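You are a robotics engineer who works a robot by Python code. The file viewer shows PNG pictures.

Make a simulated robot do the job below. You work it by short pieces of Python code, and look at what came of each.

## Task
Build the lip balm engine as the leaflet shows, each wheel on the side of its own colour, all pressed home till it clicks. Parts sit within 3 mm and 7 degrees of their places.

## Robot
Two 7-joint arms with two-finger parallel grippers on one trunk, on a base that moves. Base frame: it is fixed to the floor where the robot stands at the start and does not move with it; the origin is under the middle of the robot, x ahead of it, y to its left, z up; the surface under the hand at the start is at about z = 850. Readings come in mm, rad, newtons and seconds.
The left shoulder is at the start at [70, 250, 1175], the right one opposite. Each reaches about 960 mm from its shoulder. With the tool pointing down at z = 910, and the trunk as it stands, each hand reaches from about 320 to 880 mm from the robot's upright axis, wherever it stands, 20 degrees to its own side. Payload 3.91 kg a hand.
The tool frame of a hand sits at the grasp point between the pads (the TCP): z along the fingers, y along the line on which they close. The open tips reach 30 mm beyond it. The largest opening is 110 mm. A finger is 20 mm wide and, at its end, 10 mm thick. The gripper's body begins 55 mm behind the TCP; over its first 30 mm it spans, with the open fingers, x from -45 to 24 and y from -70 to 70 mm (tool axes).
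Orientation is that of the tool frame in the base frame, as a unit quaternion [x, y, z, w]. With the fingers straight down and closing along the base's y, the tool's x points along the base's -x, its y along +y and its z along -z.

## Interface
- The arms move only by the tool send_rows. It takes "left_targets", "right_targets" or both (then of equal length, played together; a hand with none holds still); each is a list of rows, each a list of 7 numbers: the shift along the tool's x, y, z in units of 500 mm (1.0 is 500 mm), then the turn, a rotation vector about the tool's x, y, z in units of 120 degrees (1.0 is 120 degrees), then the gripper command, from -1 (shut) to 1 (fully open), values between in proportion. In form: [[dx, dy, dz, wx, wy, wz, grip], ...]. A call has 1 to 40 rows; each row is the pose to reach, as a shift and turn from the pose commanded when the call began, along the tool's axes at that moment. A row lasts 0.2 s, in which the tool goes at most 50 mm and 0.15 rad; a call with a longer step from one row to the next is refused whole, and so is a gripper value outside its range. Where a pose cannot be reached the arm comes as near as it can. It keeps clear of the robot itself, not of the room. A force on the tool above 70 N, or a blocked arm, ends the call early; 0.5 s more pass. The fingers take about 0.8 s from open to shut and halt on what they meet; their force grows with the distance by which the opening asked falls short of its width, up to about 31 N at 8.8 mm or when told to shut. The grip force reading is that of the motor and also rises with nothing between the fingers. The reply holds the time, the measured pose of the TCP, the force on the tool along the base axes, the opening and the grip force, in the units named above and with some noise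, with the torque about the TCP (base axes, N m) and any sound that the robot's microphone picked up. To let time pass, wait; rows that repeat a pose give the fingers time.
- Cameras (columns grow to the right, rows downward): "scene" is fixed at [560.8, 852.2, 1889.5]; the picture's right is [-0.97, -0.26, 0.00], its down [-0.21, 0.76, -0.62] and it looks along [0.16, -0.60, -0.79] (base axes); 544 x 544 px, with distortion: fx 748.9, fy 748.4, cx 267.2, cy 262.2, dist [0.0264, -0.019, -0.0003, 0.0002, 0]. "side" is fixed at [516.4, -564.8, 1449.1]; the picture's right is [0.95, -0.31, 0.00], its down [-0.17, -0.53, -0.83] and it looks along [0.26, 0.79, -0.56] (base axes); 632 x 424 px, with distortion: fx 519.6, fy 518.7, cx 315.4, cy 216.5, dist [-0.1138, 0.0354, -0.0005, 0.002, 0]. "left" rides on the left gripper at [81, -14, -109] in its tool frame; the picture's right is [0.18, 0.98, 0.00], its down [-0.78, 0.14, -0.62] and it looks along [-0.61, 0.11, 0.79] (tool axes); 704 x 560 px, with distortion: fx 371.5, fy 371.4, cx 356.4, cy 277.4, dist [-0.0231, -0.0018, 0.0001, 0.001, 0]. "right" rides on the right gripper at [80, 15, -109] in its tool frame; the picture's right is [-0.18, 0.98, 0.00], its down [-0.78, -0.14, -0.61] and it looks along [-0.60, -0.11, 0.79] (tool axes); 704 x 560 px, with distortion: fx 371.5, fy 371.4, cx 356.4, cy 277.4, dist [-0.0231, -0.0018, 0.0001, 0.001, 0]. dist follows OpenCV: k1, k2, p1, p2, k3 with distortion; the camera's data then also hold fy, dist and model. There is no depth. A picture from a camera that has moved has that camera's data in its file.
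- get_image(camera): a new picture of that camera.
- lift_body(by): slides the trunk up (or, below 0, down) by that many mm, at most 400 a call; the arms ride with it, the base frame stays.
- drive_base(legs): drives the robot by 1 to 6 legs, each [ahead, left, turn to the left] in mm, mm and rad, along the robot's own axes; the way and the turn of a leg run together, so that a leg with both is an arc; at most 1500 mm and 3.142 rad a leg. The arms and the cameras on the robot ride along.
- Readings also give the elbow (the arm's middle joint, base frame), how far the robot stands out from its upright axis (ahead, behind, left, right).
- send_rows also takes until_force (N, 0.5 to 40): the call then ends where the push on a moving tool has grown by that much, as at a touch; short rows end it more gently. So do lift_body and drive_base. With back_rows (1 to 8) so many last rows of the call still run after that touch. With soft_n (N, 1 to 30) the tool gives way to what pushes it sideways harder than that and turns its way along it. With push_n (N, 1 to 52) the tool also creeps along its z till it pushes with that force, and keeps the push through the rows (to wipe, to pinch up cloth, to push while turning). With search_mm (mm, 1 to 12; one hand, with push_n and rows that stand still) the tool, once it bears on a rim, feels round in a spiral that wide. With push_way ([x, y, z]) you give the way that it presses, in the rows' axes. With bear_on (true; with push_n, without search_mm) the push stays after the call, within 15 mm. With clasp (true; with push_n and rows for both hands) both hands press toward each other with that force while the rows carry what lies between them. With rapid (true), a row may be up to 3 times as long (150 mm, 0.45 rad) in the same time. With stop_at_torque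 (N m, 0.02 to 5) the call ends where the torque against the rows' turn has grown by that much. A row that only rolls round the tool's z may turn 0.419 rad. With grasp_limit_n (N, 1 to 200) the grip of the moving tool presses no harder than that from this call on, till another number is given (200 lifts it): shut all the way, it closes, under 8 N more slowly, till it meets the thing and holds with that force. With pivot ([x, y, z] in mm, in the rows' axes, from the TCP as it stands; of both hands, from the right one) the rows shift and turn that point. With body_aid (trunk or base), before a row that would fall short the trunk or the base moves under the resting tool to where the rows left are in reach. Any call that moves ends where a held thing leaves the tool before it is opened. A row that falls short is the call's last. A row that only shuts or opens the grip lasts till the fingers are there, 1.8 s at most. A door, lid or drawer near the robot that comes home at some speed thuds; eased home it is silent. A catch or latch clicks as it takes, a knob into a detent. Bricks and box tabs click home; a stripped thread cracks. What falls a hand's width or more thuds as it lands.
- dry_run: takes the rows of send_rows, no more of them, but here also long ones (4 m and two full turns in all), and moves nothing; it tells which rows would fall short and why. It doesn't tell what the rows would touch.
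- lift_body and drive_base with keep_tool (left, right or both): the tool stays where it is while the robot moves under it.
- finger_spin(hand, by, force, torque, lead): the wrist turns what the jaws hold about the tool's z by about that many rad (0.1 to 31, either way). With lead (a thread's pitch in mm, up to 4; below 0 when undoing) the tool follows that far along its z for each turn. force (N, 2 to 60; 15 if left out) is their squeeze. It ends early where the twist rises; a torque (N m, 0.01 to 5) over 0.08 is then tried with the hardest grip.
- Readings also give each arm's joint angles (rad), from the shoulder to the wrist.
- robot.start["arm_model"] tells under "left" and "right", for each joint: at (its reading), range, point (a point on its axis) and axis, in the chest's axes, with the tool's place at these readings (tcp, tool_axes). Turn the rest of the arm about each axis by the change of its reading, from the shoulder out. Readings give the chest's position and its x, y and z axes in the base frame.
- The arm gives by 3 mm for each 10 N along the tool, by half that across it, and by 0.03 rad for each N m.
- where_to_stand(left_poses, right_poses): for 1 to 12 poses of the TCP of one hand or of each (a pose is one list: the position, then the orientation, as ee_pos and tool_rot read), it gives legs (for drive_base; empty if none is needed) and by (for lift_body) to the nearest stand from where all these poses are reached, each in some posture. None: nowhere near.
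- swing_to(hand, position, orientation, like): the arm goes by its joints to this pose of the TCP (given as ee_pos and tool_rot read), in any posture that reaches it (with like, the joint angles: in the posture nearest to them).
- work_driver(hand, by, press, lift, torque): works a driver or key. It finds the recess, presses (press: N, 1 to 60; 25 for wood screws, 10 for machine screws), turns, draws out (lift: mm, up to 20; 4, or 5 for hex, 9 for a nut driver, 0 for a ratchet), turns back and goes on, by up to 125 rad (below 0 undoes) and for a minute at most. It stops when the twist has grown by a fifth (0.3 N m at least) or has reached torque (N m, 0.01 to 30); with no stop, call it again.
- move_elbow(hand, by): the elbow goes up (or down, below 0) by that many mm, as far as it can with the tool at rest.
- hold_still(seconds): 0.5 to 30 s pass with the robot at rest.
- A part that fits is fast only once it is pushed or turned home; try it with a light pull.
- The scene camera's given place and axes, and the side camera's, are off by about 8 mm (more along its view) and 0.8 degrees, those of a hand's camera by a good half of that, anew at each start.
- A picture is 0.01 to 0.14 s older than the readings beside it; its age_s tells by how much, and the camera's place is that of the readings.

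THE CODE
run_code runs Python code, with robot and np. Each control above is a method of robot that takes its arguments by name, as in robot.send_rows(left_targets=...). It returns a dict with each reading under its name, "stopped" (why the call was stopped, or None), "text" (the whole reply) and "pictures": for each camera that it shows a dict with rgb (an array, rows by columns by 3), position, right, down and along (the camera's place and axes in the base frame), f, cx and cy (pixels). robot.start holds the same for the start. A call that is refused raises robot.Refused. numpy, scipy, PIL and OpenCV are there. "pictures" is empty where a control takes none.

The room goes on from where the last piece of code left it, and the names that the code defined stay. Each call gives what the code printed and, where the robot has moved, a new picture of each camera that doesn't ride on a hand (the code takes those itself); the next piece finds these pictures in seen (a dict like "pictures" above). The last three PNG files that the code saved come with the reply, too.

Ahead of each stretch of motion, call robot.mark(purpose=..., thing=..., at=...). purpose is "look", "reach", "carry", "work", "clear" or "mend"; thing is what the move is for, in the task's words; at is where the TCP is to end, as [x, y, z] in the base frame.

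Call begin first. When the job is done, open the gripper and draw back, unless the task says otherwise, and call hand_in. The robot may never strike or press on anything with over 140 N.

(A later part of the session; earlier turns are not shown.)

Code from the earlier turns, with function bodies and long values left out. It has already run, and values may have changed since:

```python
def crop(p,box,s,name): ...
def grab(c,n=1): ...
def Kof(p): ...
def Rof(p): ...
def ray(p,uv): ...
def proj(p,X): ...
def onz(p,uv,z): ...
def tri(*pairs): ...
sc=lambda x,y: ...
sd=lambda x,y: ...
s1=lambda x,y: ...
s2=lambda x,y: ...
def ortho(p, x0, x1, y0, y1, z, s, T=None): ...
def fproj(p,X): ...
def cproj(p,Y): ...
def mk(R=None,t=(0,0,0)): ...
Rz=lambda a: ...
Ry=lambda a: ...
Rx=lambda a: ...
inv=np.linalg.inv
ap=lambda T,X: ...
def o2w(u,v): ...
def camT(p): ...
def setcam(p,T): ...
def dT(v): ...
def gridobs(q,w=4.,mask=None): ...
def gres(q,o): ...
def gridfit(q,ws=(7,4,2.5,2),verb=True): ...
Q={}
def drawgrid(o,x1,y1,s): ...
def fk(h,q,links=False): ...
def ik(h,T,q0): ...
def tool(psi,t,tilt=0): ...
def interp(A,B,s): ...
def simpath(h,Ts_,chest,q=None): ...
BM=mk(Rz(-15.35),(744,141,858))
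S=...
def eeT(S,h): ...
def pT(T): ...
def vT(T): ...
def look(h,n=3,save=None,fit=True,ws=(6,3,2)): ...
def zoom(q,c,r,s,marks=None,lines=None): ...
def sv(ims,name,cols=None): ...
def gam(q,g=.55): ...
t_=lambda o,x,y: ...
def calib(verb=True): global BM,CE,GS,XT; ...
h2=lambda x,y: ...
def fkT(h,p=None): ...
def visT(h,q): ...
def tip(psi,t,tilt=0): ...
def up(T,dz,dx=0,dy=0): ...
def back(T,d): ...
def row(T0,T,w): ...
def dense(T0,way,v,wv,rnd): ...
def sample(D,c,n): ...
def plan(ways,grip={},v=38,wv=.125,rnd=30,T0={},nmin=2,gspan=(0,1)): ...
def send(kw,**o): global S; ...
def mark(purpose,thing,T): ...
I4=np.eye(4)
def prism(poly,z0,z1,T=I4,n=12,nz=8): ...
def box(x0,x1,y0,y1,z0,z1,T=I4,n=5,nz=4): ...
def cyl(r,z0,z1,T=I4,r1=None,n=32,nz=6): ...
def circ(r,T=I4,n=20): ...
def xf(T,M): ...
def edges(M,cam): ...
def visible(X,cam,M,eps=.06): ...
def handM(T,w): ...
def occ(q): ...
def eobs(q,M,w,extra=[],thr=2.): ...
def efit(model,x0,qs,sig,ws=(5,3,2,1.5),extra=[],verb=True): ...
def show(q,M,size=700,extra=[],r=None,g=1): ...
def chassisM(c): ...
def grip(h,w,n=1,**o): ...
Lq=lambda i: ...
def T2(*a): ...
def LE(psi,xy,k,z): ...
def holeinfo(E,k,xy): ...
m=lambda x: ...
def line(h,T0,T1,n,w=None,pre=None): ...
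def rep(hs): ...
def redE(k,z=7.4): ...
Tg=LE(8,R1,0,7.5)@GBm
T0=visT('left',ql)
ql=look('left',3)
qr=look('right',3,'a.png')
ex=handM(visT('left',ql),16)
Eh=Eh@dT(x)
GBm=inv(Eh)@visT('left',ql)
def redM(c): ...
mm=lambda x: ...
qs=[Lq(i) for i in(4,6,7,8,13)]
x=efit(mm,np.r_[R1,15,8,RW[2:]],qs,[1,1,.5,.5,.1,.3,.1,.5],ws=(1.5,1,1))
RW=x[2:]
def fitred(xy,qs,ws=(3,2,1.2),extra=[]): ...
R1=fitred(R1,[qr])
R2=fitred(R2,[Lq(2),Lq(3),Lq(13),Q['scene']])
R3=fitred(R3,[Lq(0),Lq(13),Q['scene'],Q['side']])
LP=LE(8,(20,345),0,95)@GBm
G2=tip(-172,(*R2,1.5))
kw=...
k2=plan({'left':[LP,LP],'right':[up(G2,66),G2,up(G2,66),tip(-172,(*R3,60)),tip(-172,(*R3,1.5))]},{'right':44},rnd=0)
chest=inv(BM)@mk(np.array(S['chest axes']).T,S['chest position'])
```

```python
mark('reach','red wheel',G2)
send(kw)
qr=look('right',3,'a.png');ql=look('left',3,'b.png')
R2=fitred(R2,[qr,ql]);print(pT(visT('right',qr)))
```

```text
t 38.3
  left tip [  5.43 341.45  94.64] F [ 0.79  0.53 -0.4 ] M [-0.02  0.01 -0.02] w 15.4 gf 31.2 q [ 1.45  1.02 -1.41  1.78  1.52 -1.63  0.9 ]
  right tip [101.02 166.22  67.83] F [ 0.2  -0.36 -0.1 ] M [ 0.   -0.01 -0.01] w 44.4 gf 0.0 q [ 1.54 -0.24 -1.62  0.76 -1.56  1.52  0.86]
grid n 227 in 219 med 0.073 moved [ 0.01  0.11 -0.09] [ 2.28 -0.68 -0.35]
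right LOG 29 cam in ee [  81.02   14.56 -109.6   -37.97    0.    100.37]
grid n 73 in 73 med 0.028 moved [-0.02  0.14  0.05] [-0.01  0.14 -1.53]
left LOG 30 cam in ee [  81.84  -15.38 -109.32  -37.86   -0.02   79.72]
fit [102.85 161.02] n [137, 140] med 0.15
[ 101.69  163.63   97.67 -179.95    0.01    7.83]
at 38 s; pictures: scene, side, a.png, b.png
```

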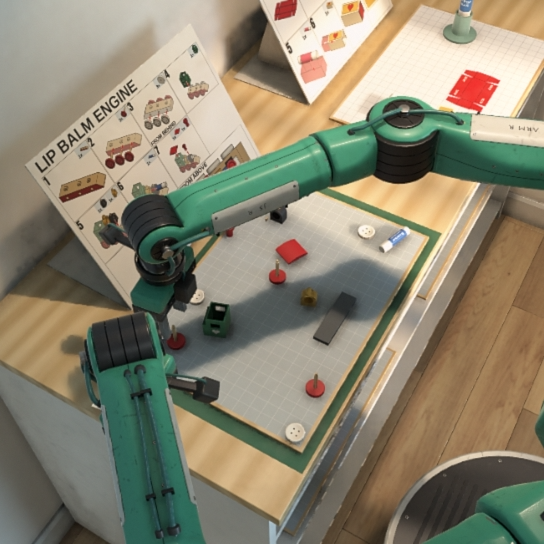

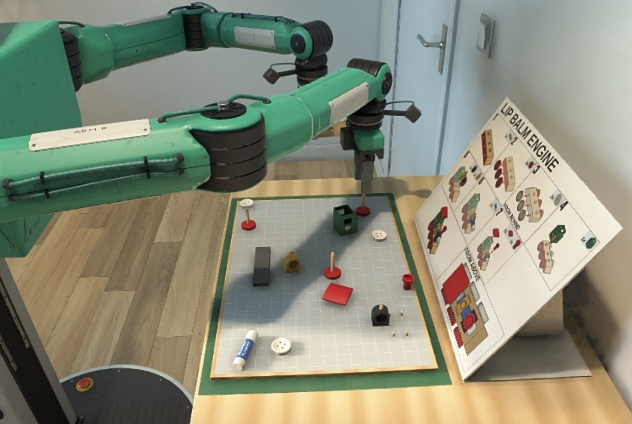

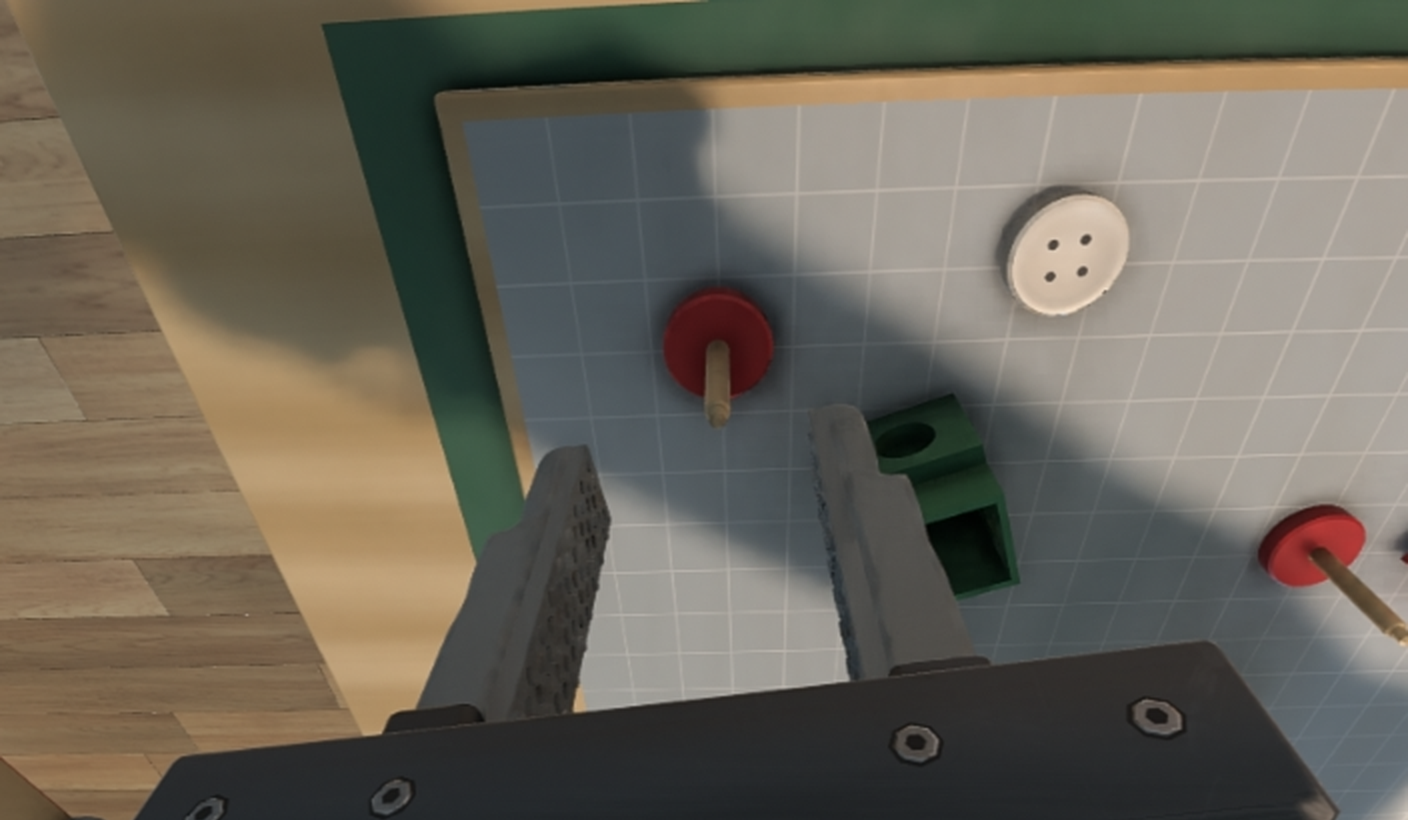

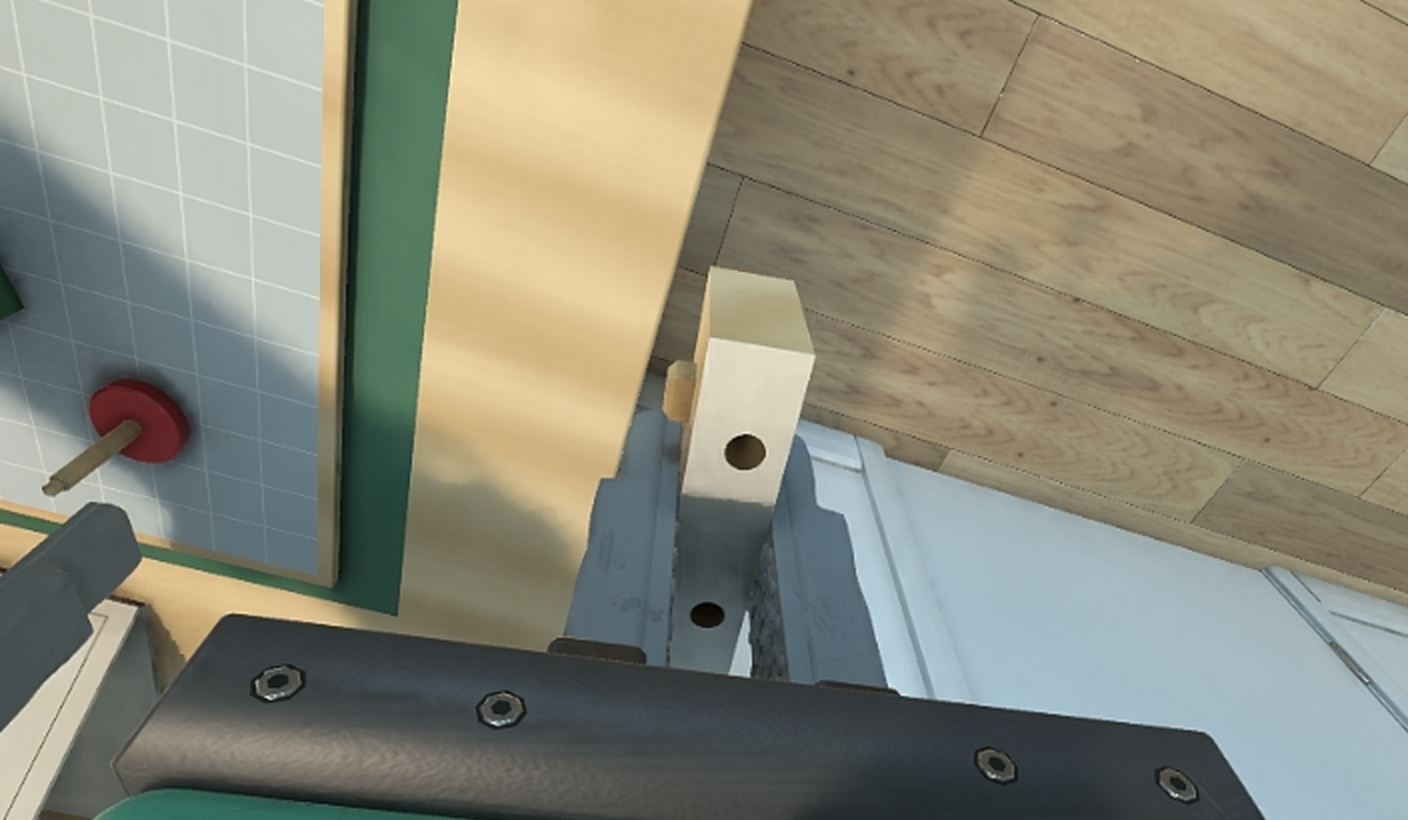

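```python
R1=fitred(R1,[qr,Lq(28)])
G2=tip(-172,(*R2,1.6))
send(plan({'right':[up(G2,30),G2]},v=22,T0={'right':visT('right',qr)},rnd=10))
qr=look('right',2);e=ap(visT('right',qr),[0,0,30])-[*R2,0];print('tip-wheel',e)
assert e[2]<3.2 and np.hypot(*e[:2])<3
grip('right',0)
qr=look('right',3)
def inhand(h,q,M,T,sig=[1,1,.01,2,2,.3],ws=(4,2,1.2),qs=[],extra=[]):
    x=efit(lambda x:xf(T@dT(x),M),np.zeros(6),[q]+qs,sig,ws=ws,extra=extra);T=T@dT(x)
    print('part',pT(T),'in hand',pT(inv(visT(h,q))@T));return T
Tw=inhand('right',qr,redM(RW),mk(t=(*R2,0)));GW=inv(Tw)@visT('right',qr)
sv(show(qr,xf(Tw,redM(RW)),g=.6),'a.png')
```

```text
fit [ 26.38 -35.17] n [106, 132] med 0.13
t 39.6
  right tip [102.19 163.13   2.9 ] F [0.17 0.15 2.1 ] M [0.02 0.01 0.02] w 44.2 gf 0.0 q [ 1.46 -0.25 -1.66  0.71 -1.6   1.44  0.82]
grid n 106 in 96 med 0.054 moved [ 0.04  0.05 -0.04] [ 1.87 -0.83 -0.33]
right LOG 31 cam in ee [  81.41   13.84 -109.72  -38.01   -0.06  100.24]
tip-wheel [0.22 0.09 2.59]
t 40.9 | left_mean force: [-0.07, 0.24, -0.15] | right_mean force: [-0.15, 0.37, 0.57]
  right tip [102.19 162.75   2.88] F [0.04 0.22 1.  ] M [ 0.1  -0.01  0.01] w 28.6 gf 31.0 q [ 1.46 -0.25 -1.66  0.71 -1.6   1.44  0.82]
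grid n 100 in 89 med 0.045 moved [ 0.04  0.04 -0.04] [ 1.77 -0.8  -0.34]
right LOG 32 cam in ee [  81.4    13.72 -109.66  -38.04    0.    100.22]
fit [-1.45 -0.43  0.   -0.05  0.14  0.87] n [118] med 0.15
part [102.8  161.16   0.87  -1.45  -0.43   0.01] in hand [ -0.22  -0.32  31.72 178.5    0.58   8.35]
at 41 s; pictures: scene, side, a.png
```

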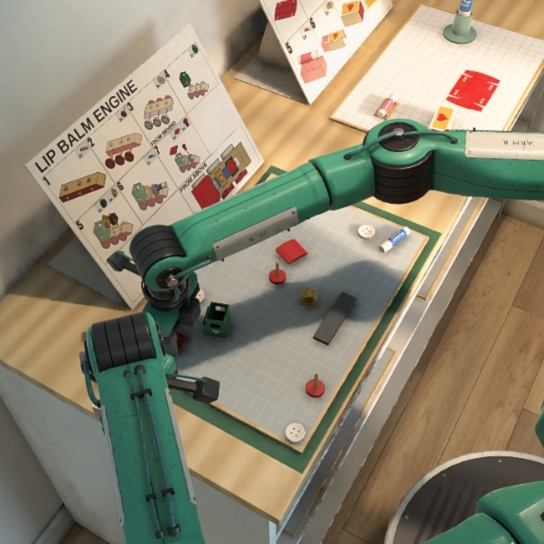

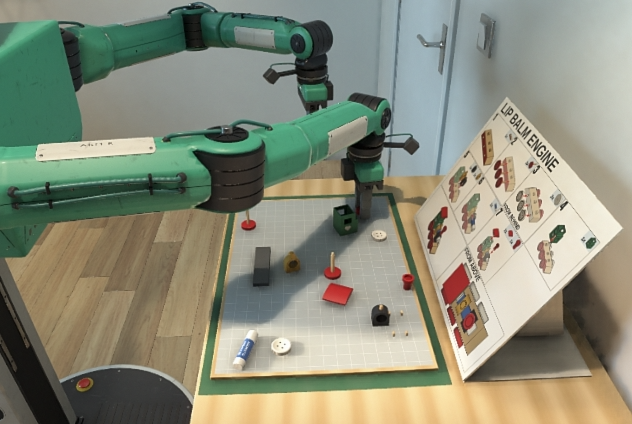

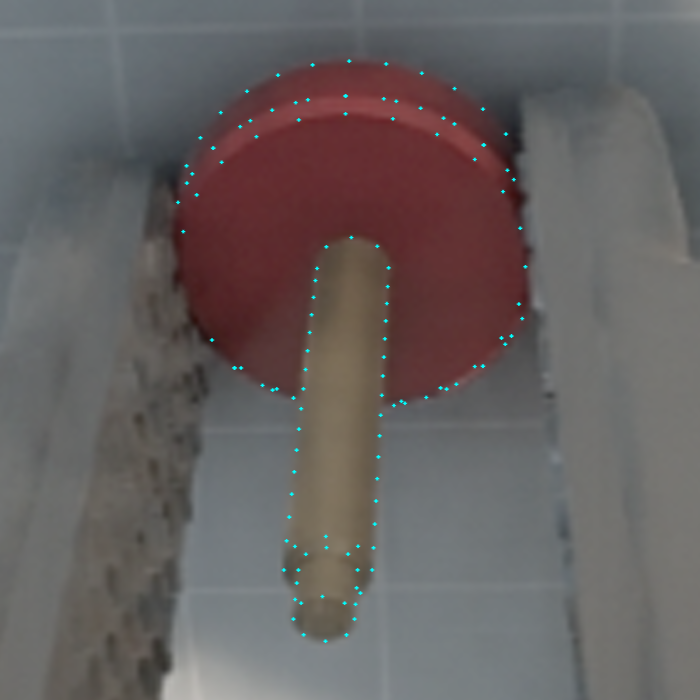

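```python
u8=np.array([np.cos(np.radians(8)),np.sin(np.radians(8))])
PM_=R1+36*u8
T0=visT('right',qr);Tg=mk(t=(*PM_,0))@GW
mark('carry','red wheel',Tg)
send(plan({'right':[up(T0,68),up(Tg,68),up(Tg,5)]},T0={'right':T0},v=32,rnd=25))
qr=look('right',3,'a.png')
Tw=inhand('right',qr,redM(RW),visT('right',qr)@inv(GW));GW=inv(Tw)@visT('right',qr)
print(PM_,fitred(R1,[qr],extra=xf(Tw,redM(RW))))
```

```text
t 44.4
  right tip [ 62.67 -28.42   7.28] F [ 0.07  0.12 -0.2 ] M [0.03 0.02 0.01] w 28.6 gf 31.0 q [ 1.47  0.31 -1.66  1.42 -1.63  1.42  0.96]
grid n 192 in 182 med 0.054 moved [ 0.03  0.07 -0.05] [ 1.41 -0.53  0.53]
right LOG 33 cam in ee [  81.16   15.15 -108.74  -38.04   -0.12  100.21]
fit [-0.08  0.37  0.    0.18 -0.13  0.46] n [120] med 0.19
part [ 62.67 -29.78   5.2   -0.42   0.16  -0.08] in hand [ -0.07  -0.19  31.25 178.42   0.21   8.36]
fit [ 26.34 -35.14] n [75] med 0.09
[ 62.03 -30.16] [ 26.34 -35.14]
at 44 s; pictures: scene, side, a.png
```

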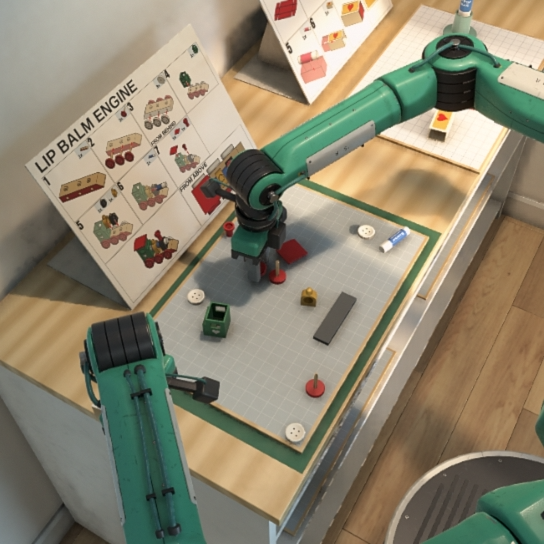

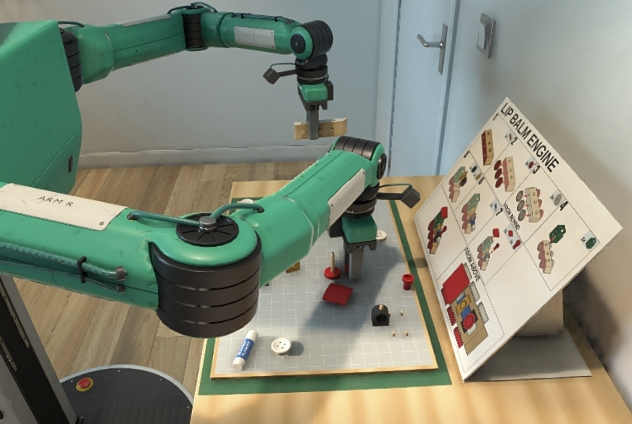

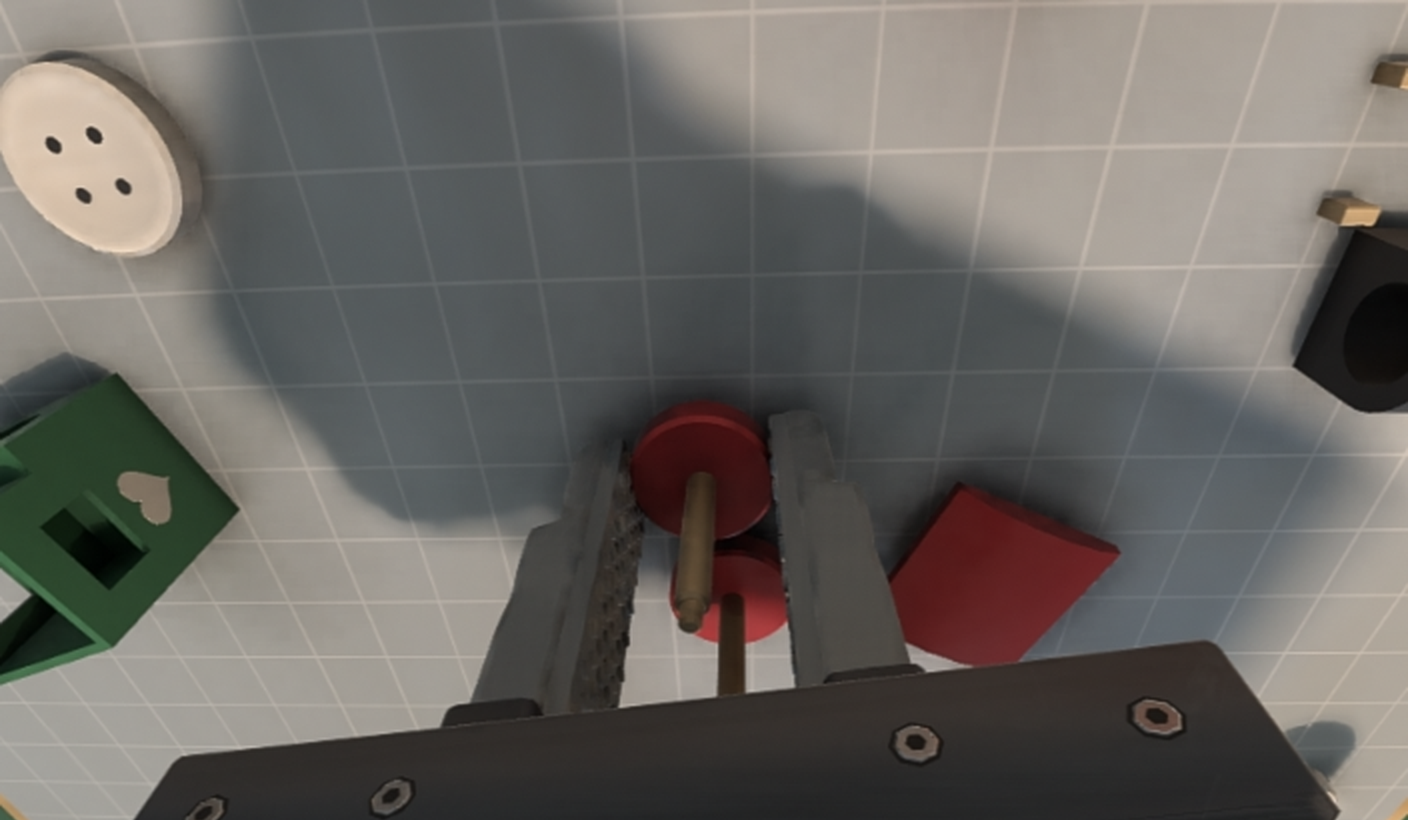

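```python
def setdown(xy,tol=.4,dironly=None):
    global qr,Tw
    for it in range(3):
        T0=visT('right',qr);c=(T0@inv(GW))[:3,3]
        send(line('right',T0,up(T0,(.1-c[2]),xy[0]-c[0],xy[1]-c[1]),3 if it==0 else 1))
        qr=look('right',3);Tw=visT('right',qr)@inv(GW);e=Tw[:3,3]-[*xy,0];print('err',e)
        ee=abs(e[:2]@dironly) if dironly is not None else np.hypot(*e[:2])
        if ee<tol and e[2]<1.1: return True
    return False
ok=setdown(PM_,.45,u8)
if ok:
    mark('clear','red wheel',up(visT('right',qr),66))
    send({'right_targets':[row(I4,I4,w) for w in(24,31,44)]})
    qr=look('right',3);RM=fitred(PM_,[qr]);print(np.linalg.norm(RM-R1))
    sv(show(qr,xf(mk(t=(*RM,0)),redM(RW)),g=.6),'a.png')
```

```text
t 45.2
  right tip [ 61.76 -27.68   3.56] F [0.86 0.65 4.1 ] M [-0.05 -0.02  0.05] w 28.6 gf 30.5 q [ 1.47  0.31 -1.67  1.42 -1.64  1.42  0.97]
grid n 188 in 182 med 0.055 moved [-0.1   0.04 -0.15] [ 2.88 -0.6   0.37]
right LOG 34 cam in ee [  82.33   13.42 -109.09  -37.84    0.1   100.12]
err [-0.47 -0.24  1.73]
t 45.7
  right tip [ 59.52 -27.51   4.31] F [-0.45 -0.64  6.6 ] M [-0.17 -0.04  0.01] w 28.6 gf 31.2 q [ 1.47  0.31 -1.67  1.42 -1.64  1.42  0.97]
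grid n 189 in 182 med 0.055 moved [-0.    0.03 -0.16] [ 2.99 -2.66 -0.26]
right LOG 35 cam in ee [  80.54   13.19 -109.67  -38.03   -0.01  100.13]
err [-0.47 -0.22  1.58]
t 46.1
  right tip [ 59.54 -27.6    4.27] F [-2.75  1.32  8.8 ] M [-0.16  0.01 -0.01] w 28.6 gf 30.9 q [ 1.47  0.31 -1.67  1.41 -1.64  1.42  0.97]
grid n 187 in 181 med 0.05 moved [ 0.03  0.05 -0.15] [ 2.86 -2.56 -0.27]
right LOG 36 cam in ee [  80.65   13.28 -109.57  -38.07    0.01  100.15]
err [-0.45 -0.23  1.56]
at 46 s; pictures: scene, side
```

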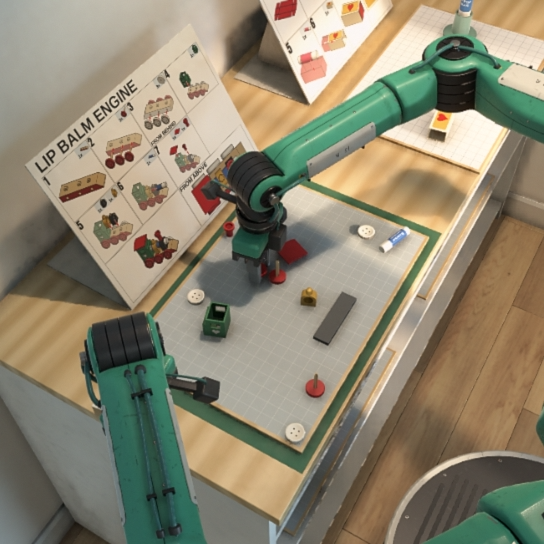

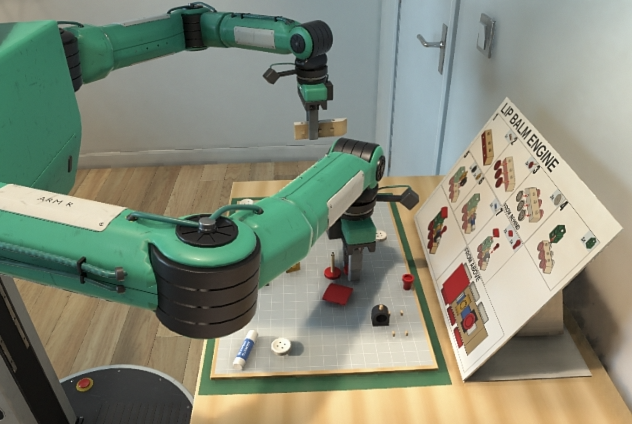

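```python
T0=visT('right',qr);mark('clear','red wheel',up(T0,66))
T1=up(T0,3.6,-.4,-.2)
send({'right_targets':[row(T0,T1,w) for w in(0,24,31,44)]})
qr=look('right',3);RM=fitred(PM_,[qr]);print(np.linalg.norm(RM-R1),ap(visT('right',qr),[0,0,30]))
sv(show(qr,xf(mk(t=(*RM,0)),redM(RW)),g=.6),'a.png')
```

```text
t 47.6 | left_mean force: [-0.2, -0.07, 0.13] | right_mean force: [-0.21, 0.99, 2.78]
  right tip [ 61.28 -27.03   3.48] F [-1.3   1.72  3.1 ] M [-0.08 -0.06  0.01] w 43.6 gf 0.1 q [ 1.47  0.31 -1.66  1.41 -1.63  1.42  0.96]
grid n 188 in 179 med 0.056 moved [-0.05  0.06 -0.15] [ 2.79 -0.65 -0.25]
right LOG 37 cam in ee [  81.84   13.63 -108.71  -37.83    0.11  100.36]
fit [ 61.74 -30.98] n [140] med 0.15
35.604347740616504 [ 61.74 -29.96   3.25]
at 48 s; pictures: scene, side, a.png
```

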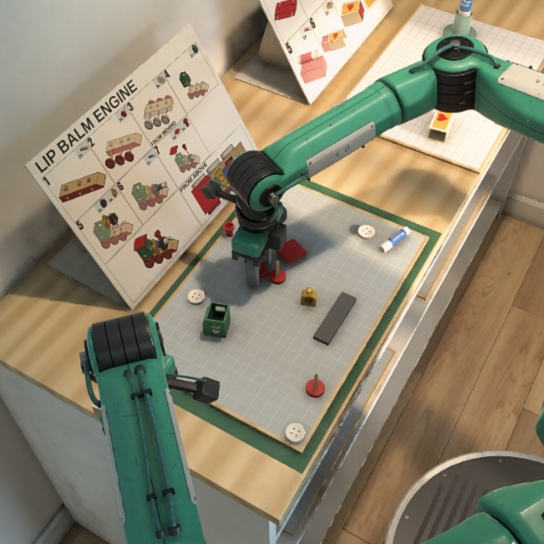

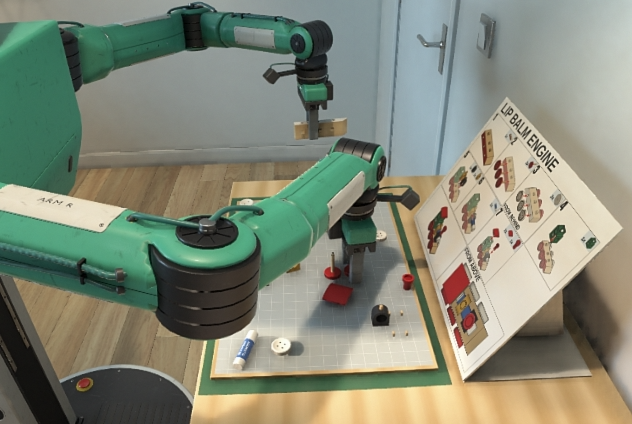

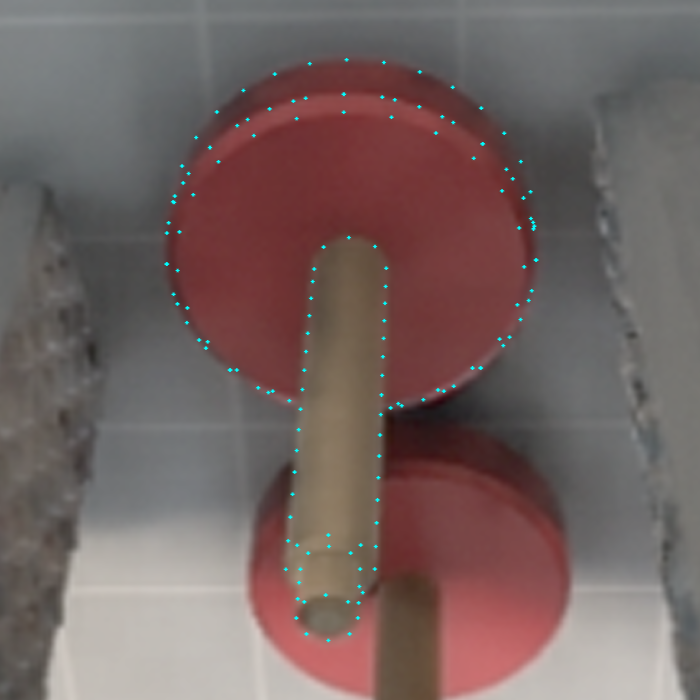

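```python
SH={'left':mk(t=(-1.4,.25,2.5)),'right':mk(t=(-1.4,-.25,2.5))}
for h in SH: XT[h]=inv(SH[h])@XT[h]
GBm=GBm@SH['left']
T0=visT('right',qr);G3=tip(-172,(*R3,1.3))
mark('reach','red wheel',G3)
send(plan({'right':[up(T0,80),up(G3,80),up(G3,54)]},T0={'right':T0},v=34,rnd=22))
qr=look('right',3,'a.png');R3=fitred(R3,[qr]);print(ap(visT('right',qr),[0,0,30]))
G3=tip(-172,(*R3,1.3))
send(plan({'right':[up(G3,25),G3]},v=22,T0={'right':visT('right',qr)},rnd=10))
qr=look('right',2);e=ap(visT('right',qr),[0,0,30])-[*R3,0];print('tip-wheel',e)
assert e[2]<3.2 and np.hypot(*e[:2])<3
grip('right',0)
qr=look('right',3)
Tw=inhand('right',qr,redM(RW),mk(t=(*R3,0)),sig=[1,1,.01,2,2,.05]);GW=inv(Tw)@visT('right',qr)
sv(show(qr,xf(Tw,redM(RW)),g=.6),'b.png')
```

```text
t 50.5
  right tip [-131.72  128.21   54.07] F [ 0.08 -0.29  1.  ] M [-0.01  0.02  0.03] w 43.4 gf 0.1 q [ 1.55  0.03 -1.66  1.74 -1.61  1.49  1.57]
grid n 103 in 95 med 0.052 moved [-0.06  0.02 -0.04] [ 3.59 -0.87  0.22]
right LOG 38 cam in ee [  81.91   13.33 -110.36  -37.89   -0.08  100.2 ]
fit [-132.59  124.58] n [133] med 0.19
[-131.45  124.57   53.43]
t 51.8
  right tip [-133.58  127.63    1.64] F [-0.81  0.3   0.2 ] M [ 0.01  0.02 -0.01] w 43.4 gf 0.1 q [ 1.48  0.03 -1.72  1.72 -1.69  1.43  1.57]
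grid n 86 in 77 med 0.034 moved [ 0.06 -0.01 -0.06] [ 3.22 -0.36 -0.14]
right LOG 39 cam in ee [  81.13   13.18 -108.67  -37.94   -0.07  100.26]
tip-wheel [-0.62 -0.14  1.44]
t 52.6 | left_mean force: [-0.06, -0.13, 0.1] | right_mean force: [0.09, 0.23, 0.2]
  right tip [-133.63  127.82    1.69] F [ 0.27 -0.24  0.1 ] M [-0.02 -0.03 -0.02] w 28.5 gf 31.2 q [ 1.48  0.03 -1.72  1.72 -1.69  1.44  1.57]
grid n 87 in 78 med 0.032 moved [ 0.07 -0.01 -0.06] [ 3.22 -0.39 -0.14]
right LOG 40 cam in ee [  81.1    13.07 -108.63  -37.93   -0.01  100.28]
fit [ 0.41 -0.07  0.    0.13  0.29  0.01] n [118] med 0.16
part [-132.46  124.87    0.01    0.41   -0.07   -0.  ] in hand [   0.76   -0.15   31.44 -179.5    -0.07    7.83]
at 53 s; pictures: scene, side, a.png, b.png
```

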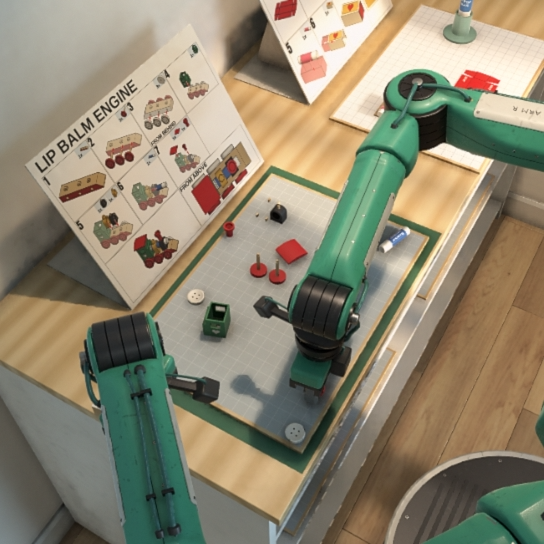

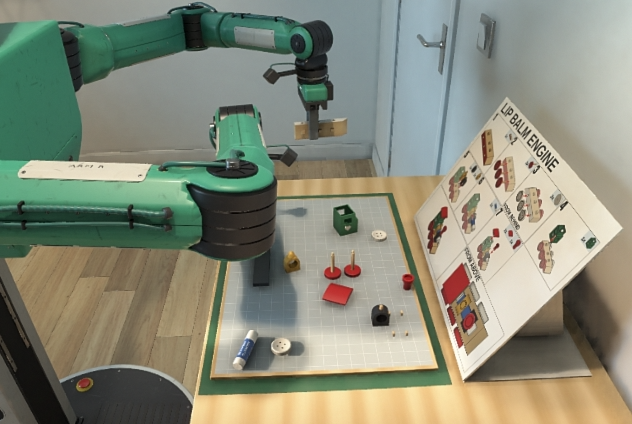

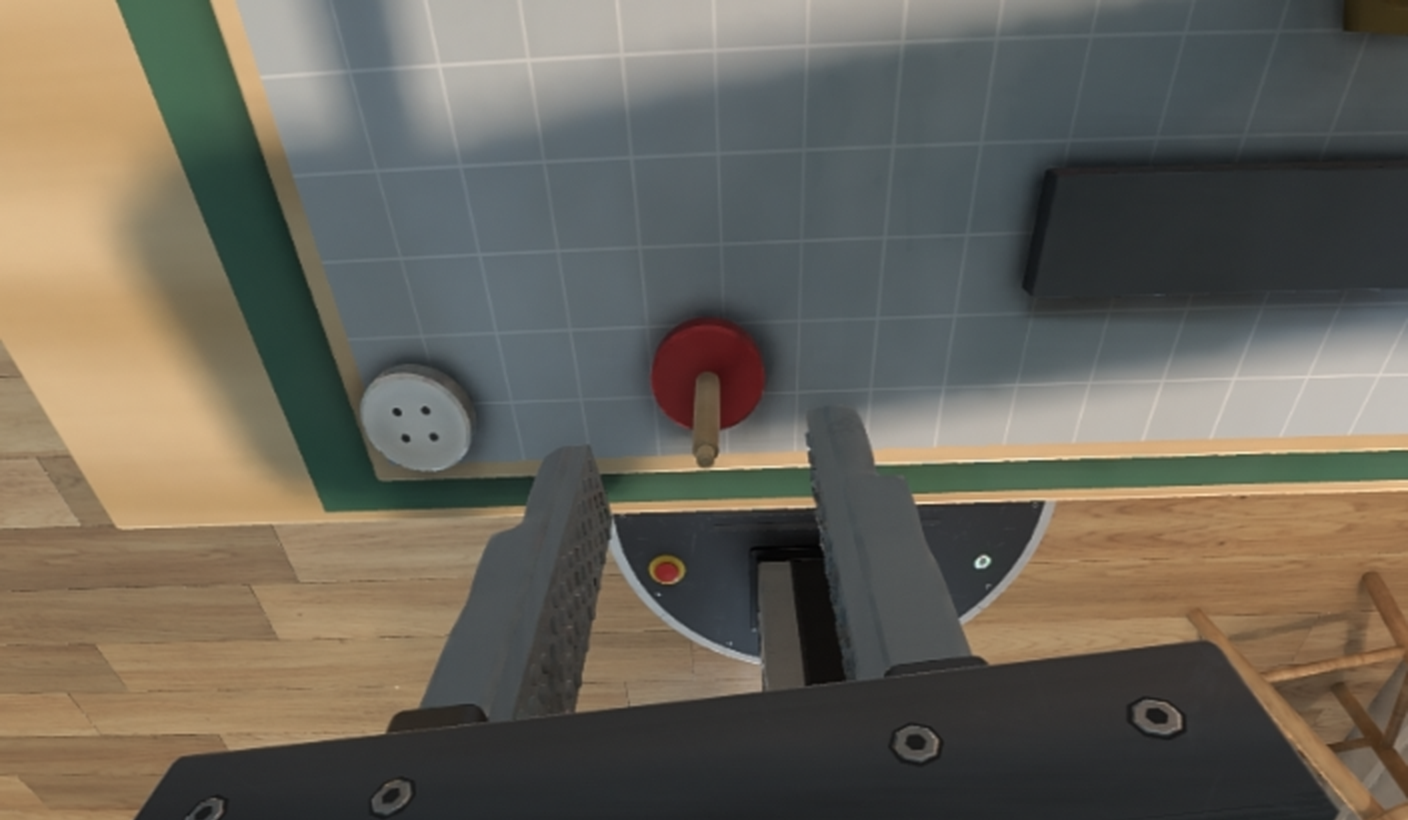

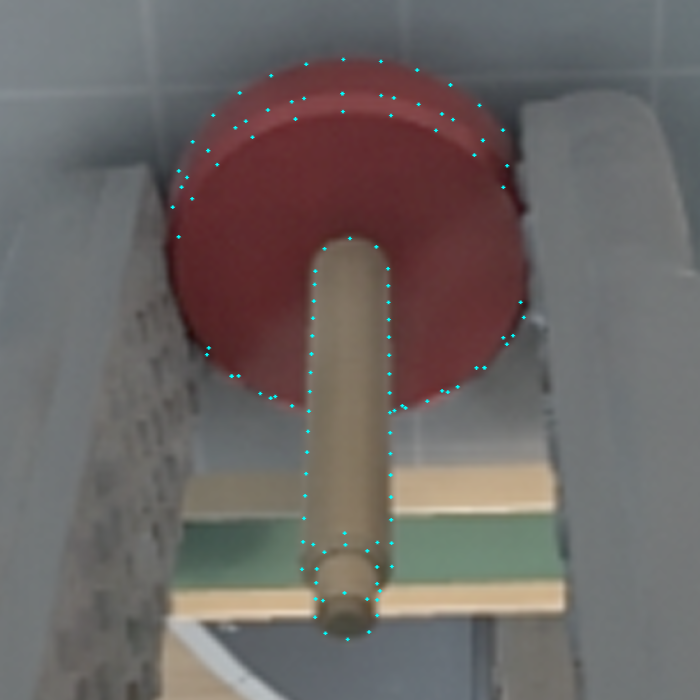

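```python
ur=(RM-R1)/np.linalg.norm(RM-R1);PF=R1+71.8*ur;print(PF,np.degrees(np.arctan2(ur[1],ur[0])))
T0=visT('right',qr);Tg=mk(t=(*PF,0))@GW
mark('carry','red wheel',Tg)
send(plan({'right':[up(T0,70),up(Tg,70,3),up(Tg,4)]},T0={'right':T0},v=32,rnd=22))
qr=look('right',3)
Tw=inhand('right',qr,redM(RW),visT('right',qr)@inv(GW),sig=[1,1,.01,1,1,.05]);GW=inv(Tw)@visT('right',qr)
print(fitred(RM,[qr],extra=xf(Tw,redM(RW))))
T0=visT('right',qr);c=Tw[:3,3]
send(line('right',T0,up(T0,(.6-c[2]),PF[0]-c[0],PF[1]-c[1]),2,pre=up(T0,-1,PF[0]-c[0],PF[1]-c[1])))
qr=look('right',3,'a.png');Tw=visT('right',qr)@inv(GW);print('err',Tw[:3,3]-[*PF,0])
```

```text
[ 97.68 -26.71] 6.767645198276967
t 56.0
  right tip [ 95.52 -23.02   3.71] F [ 0.03 -0.1   0.  ] M [ 0.   -0.01  0.01] w 28.5 gf 30.4 q [ 1.48  0.24 -1.67  1.26 -1.63  1.44  0.89]
grid n 156 in 150 med 0.052 moved [ 0.04  0.13 -0.07] [ 2.83 -1.13 -0.73]
right LOG 41 cam in ee [  80.05   13.31 -109.95  -37.95   -0.2   100.31]
fit [0.2  0.05 0.   0.03 0.04 0.01] n [115] med 0.21
part [ 97.59 -25.95   2.12   0.13  -0.09   0.06] in hand [   0.79   -0.19   31.43 -179.3    -0.12    7.83]
fit [ 61.72 -30.95] n [81] med 0.18
[ 61.72 -30.95]
t 56.8
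  right tip [ 96.49 -25.04   2.16] F [-0.1  -0.03  0.1 ] M [ 0.    0.   -0.02] w 28.5 gf 30.6 q [ 1.48  0.24 -1.67  1.26 -1.63  1.44  0.89]
grid n 151 in 142 med 0.048 moved [ 0.11  0.06 -0.05] [ 1.69  0.14 -0.65]
right LOG 42 cam in ee [  82.11   15.15 -109.32  -38.05   -0.14  100.26]
err [0.03 0.1  1.19]
at 57 s; pictures: scene, side, a.png
```

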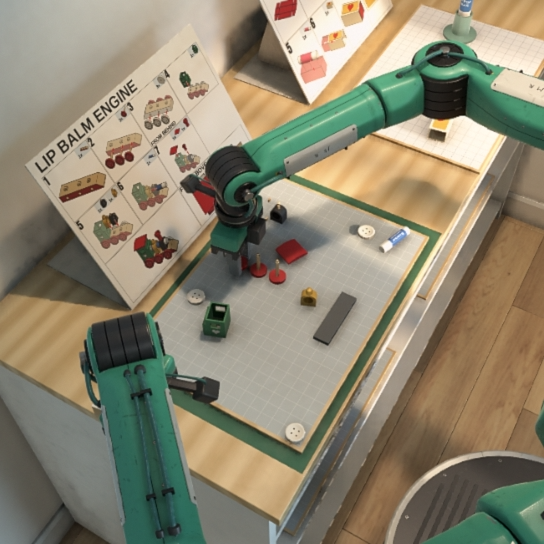

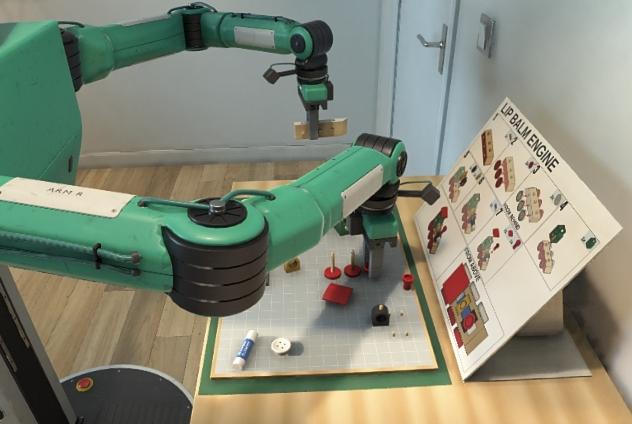

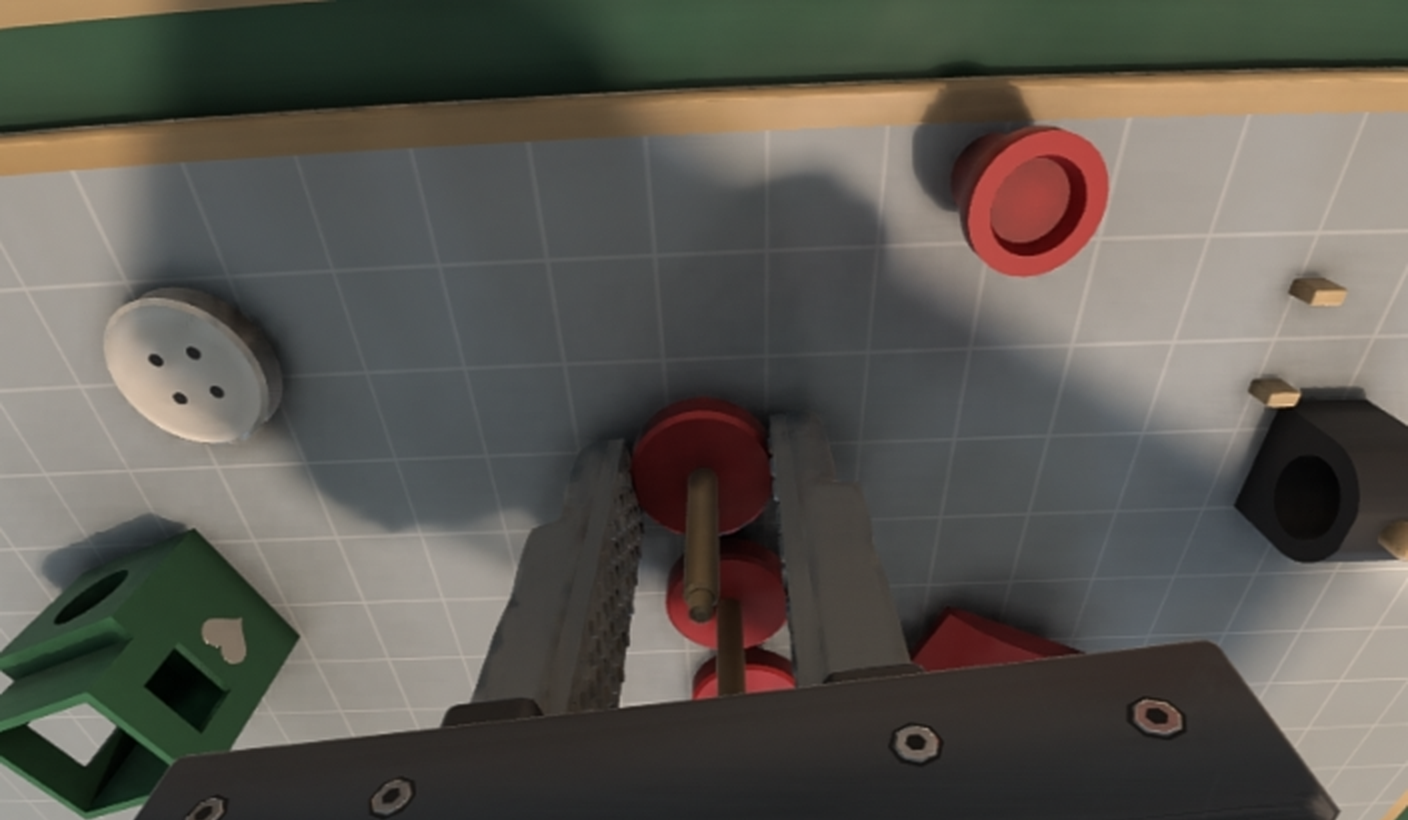

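```python
T0=visT('right',qr);mark('clear','red wheel',up(T0,66))
send({'right_targets':[row(T0,up(T0,-.8),w) for w in(24,31,44)]})
qr=look('right',3);RF=fitred(PF,[qr])
Wr=np.array([R1,RM,RF]);RC=Wr.mean(0);d=RF-R1;PSI=np.degrees(np.arctan2(d[1],d[0]));ur=d/np.linalg.norm(d)
res=Wr-(RC+np.outer([-36,0,36],ur));print(PSI,res)
assert np.abs(res).max()<.6
def whiteM(c=(15,8)): return [cyl(c[0],1,c[1]-1,nz=1,n=48),cyl(c[0]-.01,c[1]-1,c[1],r1=c[0]-1,nz=0,n=40)]
def fitwhite(xy,qs,ws=(3,2,1.2)): return efit(lambda x:xf(mk(t=(x[0],x[1],0)),whiteM()),xy,qs,[2,2],ws=ws)
W1=fitwhite([-61.8,-202.9],[Lq(3),Lq(13),Lq(12)]);W2=fitwhite([124,71],[Lq(29),Lq(33),Lq(42)]);W3=fitwhite([-141.7,205],[Lq(38),Lq(0)])
T0=visT('right',qr);G1=tip(-173,(*W1,1.0))
Tg=LE(PSI,RC,0,55)@GBm
ql=look('left',2)
mark('reach','white wheel',G1)
send(plan({'right':[up(T0,78),up(G1,70),up(G1,45)]},T0={'right':T0},v=34,rnd=22))
mark('carry','chassis onto red wheels',LE(PSI,RC,0,8)@GBm)
send(plan({'left':[up(Tg,22),Tg]},T0={'left':visT('left',ql)},v=34,rnd=18))
ql=look('left',4,'a.png');qr=look('right',3,'b.png')
def rowinfo():
    E=visT('left',ql)@inv(GBm);print(np.array([ap(E,[36*k,-18,7])-[*Wr[k+1],0] for k in(-1,0,1)]),'lean',np.degrees(E[:2,1]));return E
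Eh=rowinfo()
x=efit(m,np.zeros(6),[ql],[.2]*6,ws=(2,1.2))
sv([show(Lq(42),xf(mk(t=(*W2,0)),whiteM())),show(qr,xf(mk(t=(*W1,0)),whiteM()))],'c.png')
```

```text
t 57.7 | left_mean force: [0.47, 0.17, -0.03] | right_mean force: [0.33, -0.35, -0.21]
  right tip [ 97.33 -25.02   2.21] F [0.57 0.57 0.  ] M [ 0.01 -0.01 -0.01] w 44.1 gf 0.1 q [ 1.48  0.24 -1.67  1.26 -1.63  1.44  0.89]
grid n 153 in 145 med 0.046 moved [ 0.04  0.08 -0.1 ] [2.15 0.08 0.33]
right LOG 43 cam in ee [  82.03   12.88 -110.42  -38.03    0.04  100.32]
fit [ 98.6  -27.18] n [144] med 0.19
6.314901244161842 [[-0.07 -0.1 ]
 [-0.5   0.13]
 [ 0.57 -0.03]]
fit [ -62.19 -202.91] n [145, 47, 126] med 0.27
fit [123.93  71.37] n [138, 122, 148] med 0.13
fit [-142.2   205.69] n [149, 152] med 0.18
grid n 79 in 79 med 0.027 moved [-0.02  0.12  0.04] [ 0.04  0.09 -1.44]
left LOG 44 cam in ee [  81.87  -15.22 -109.32  -37.84   -0.04   79.82]
t 61.0
  right tip [ -62.59 -199.82   46.38] F [ 1.12 -0.31  0.3 ] M [ 0.03 -0.01  0.02] w 44.1 gf 0.0 q [ 1.54  0.84 -1.67  2.01 -1.65  1.47  1.05]
t 64.9
  left tip [ 51.19 -33.81  54.76] F [ 1.19 -0.92  0.  ] M [-0.02  0.05  0.02] w 15.4 gf 30.9 q [ 1.46  0.18 -1.5   1.37  1.45 -1.6   1.3 ]
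grid n 280 in 267 med 0.037 moved [0.   0.03 0.12] [ 0.25 -0.33 -0.58]
left LOG 45 cam in ee [  81.4   -15.06 -109.9   -37.9    -0.02   79.72]
grid n 160 in 155 med 0.048 moved [ 0.09  0.03 -0.1 ] [ 1.83 -0.43 -0.3 ]
right LOG 46 cam in ee [  81.45   13.48 -109.74  -38.04    0.12  100.2 ]
[[ 1.31  0.04 54.92]
 [ 1.71  0.02 54.91]
 [ 0.61  0.41 54.9 ]] lean [ 0.05 -0.35]
fit [-0.08 -0.04  0.1   0.03  0.07  0.04] n [118] med 0.16
at 65 s; pictures: scene, side, a.png, b.png, c.png
```

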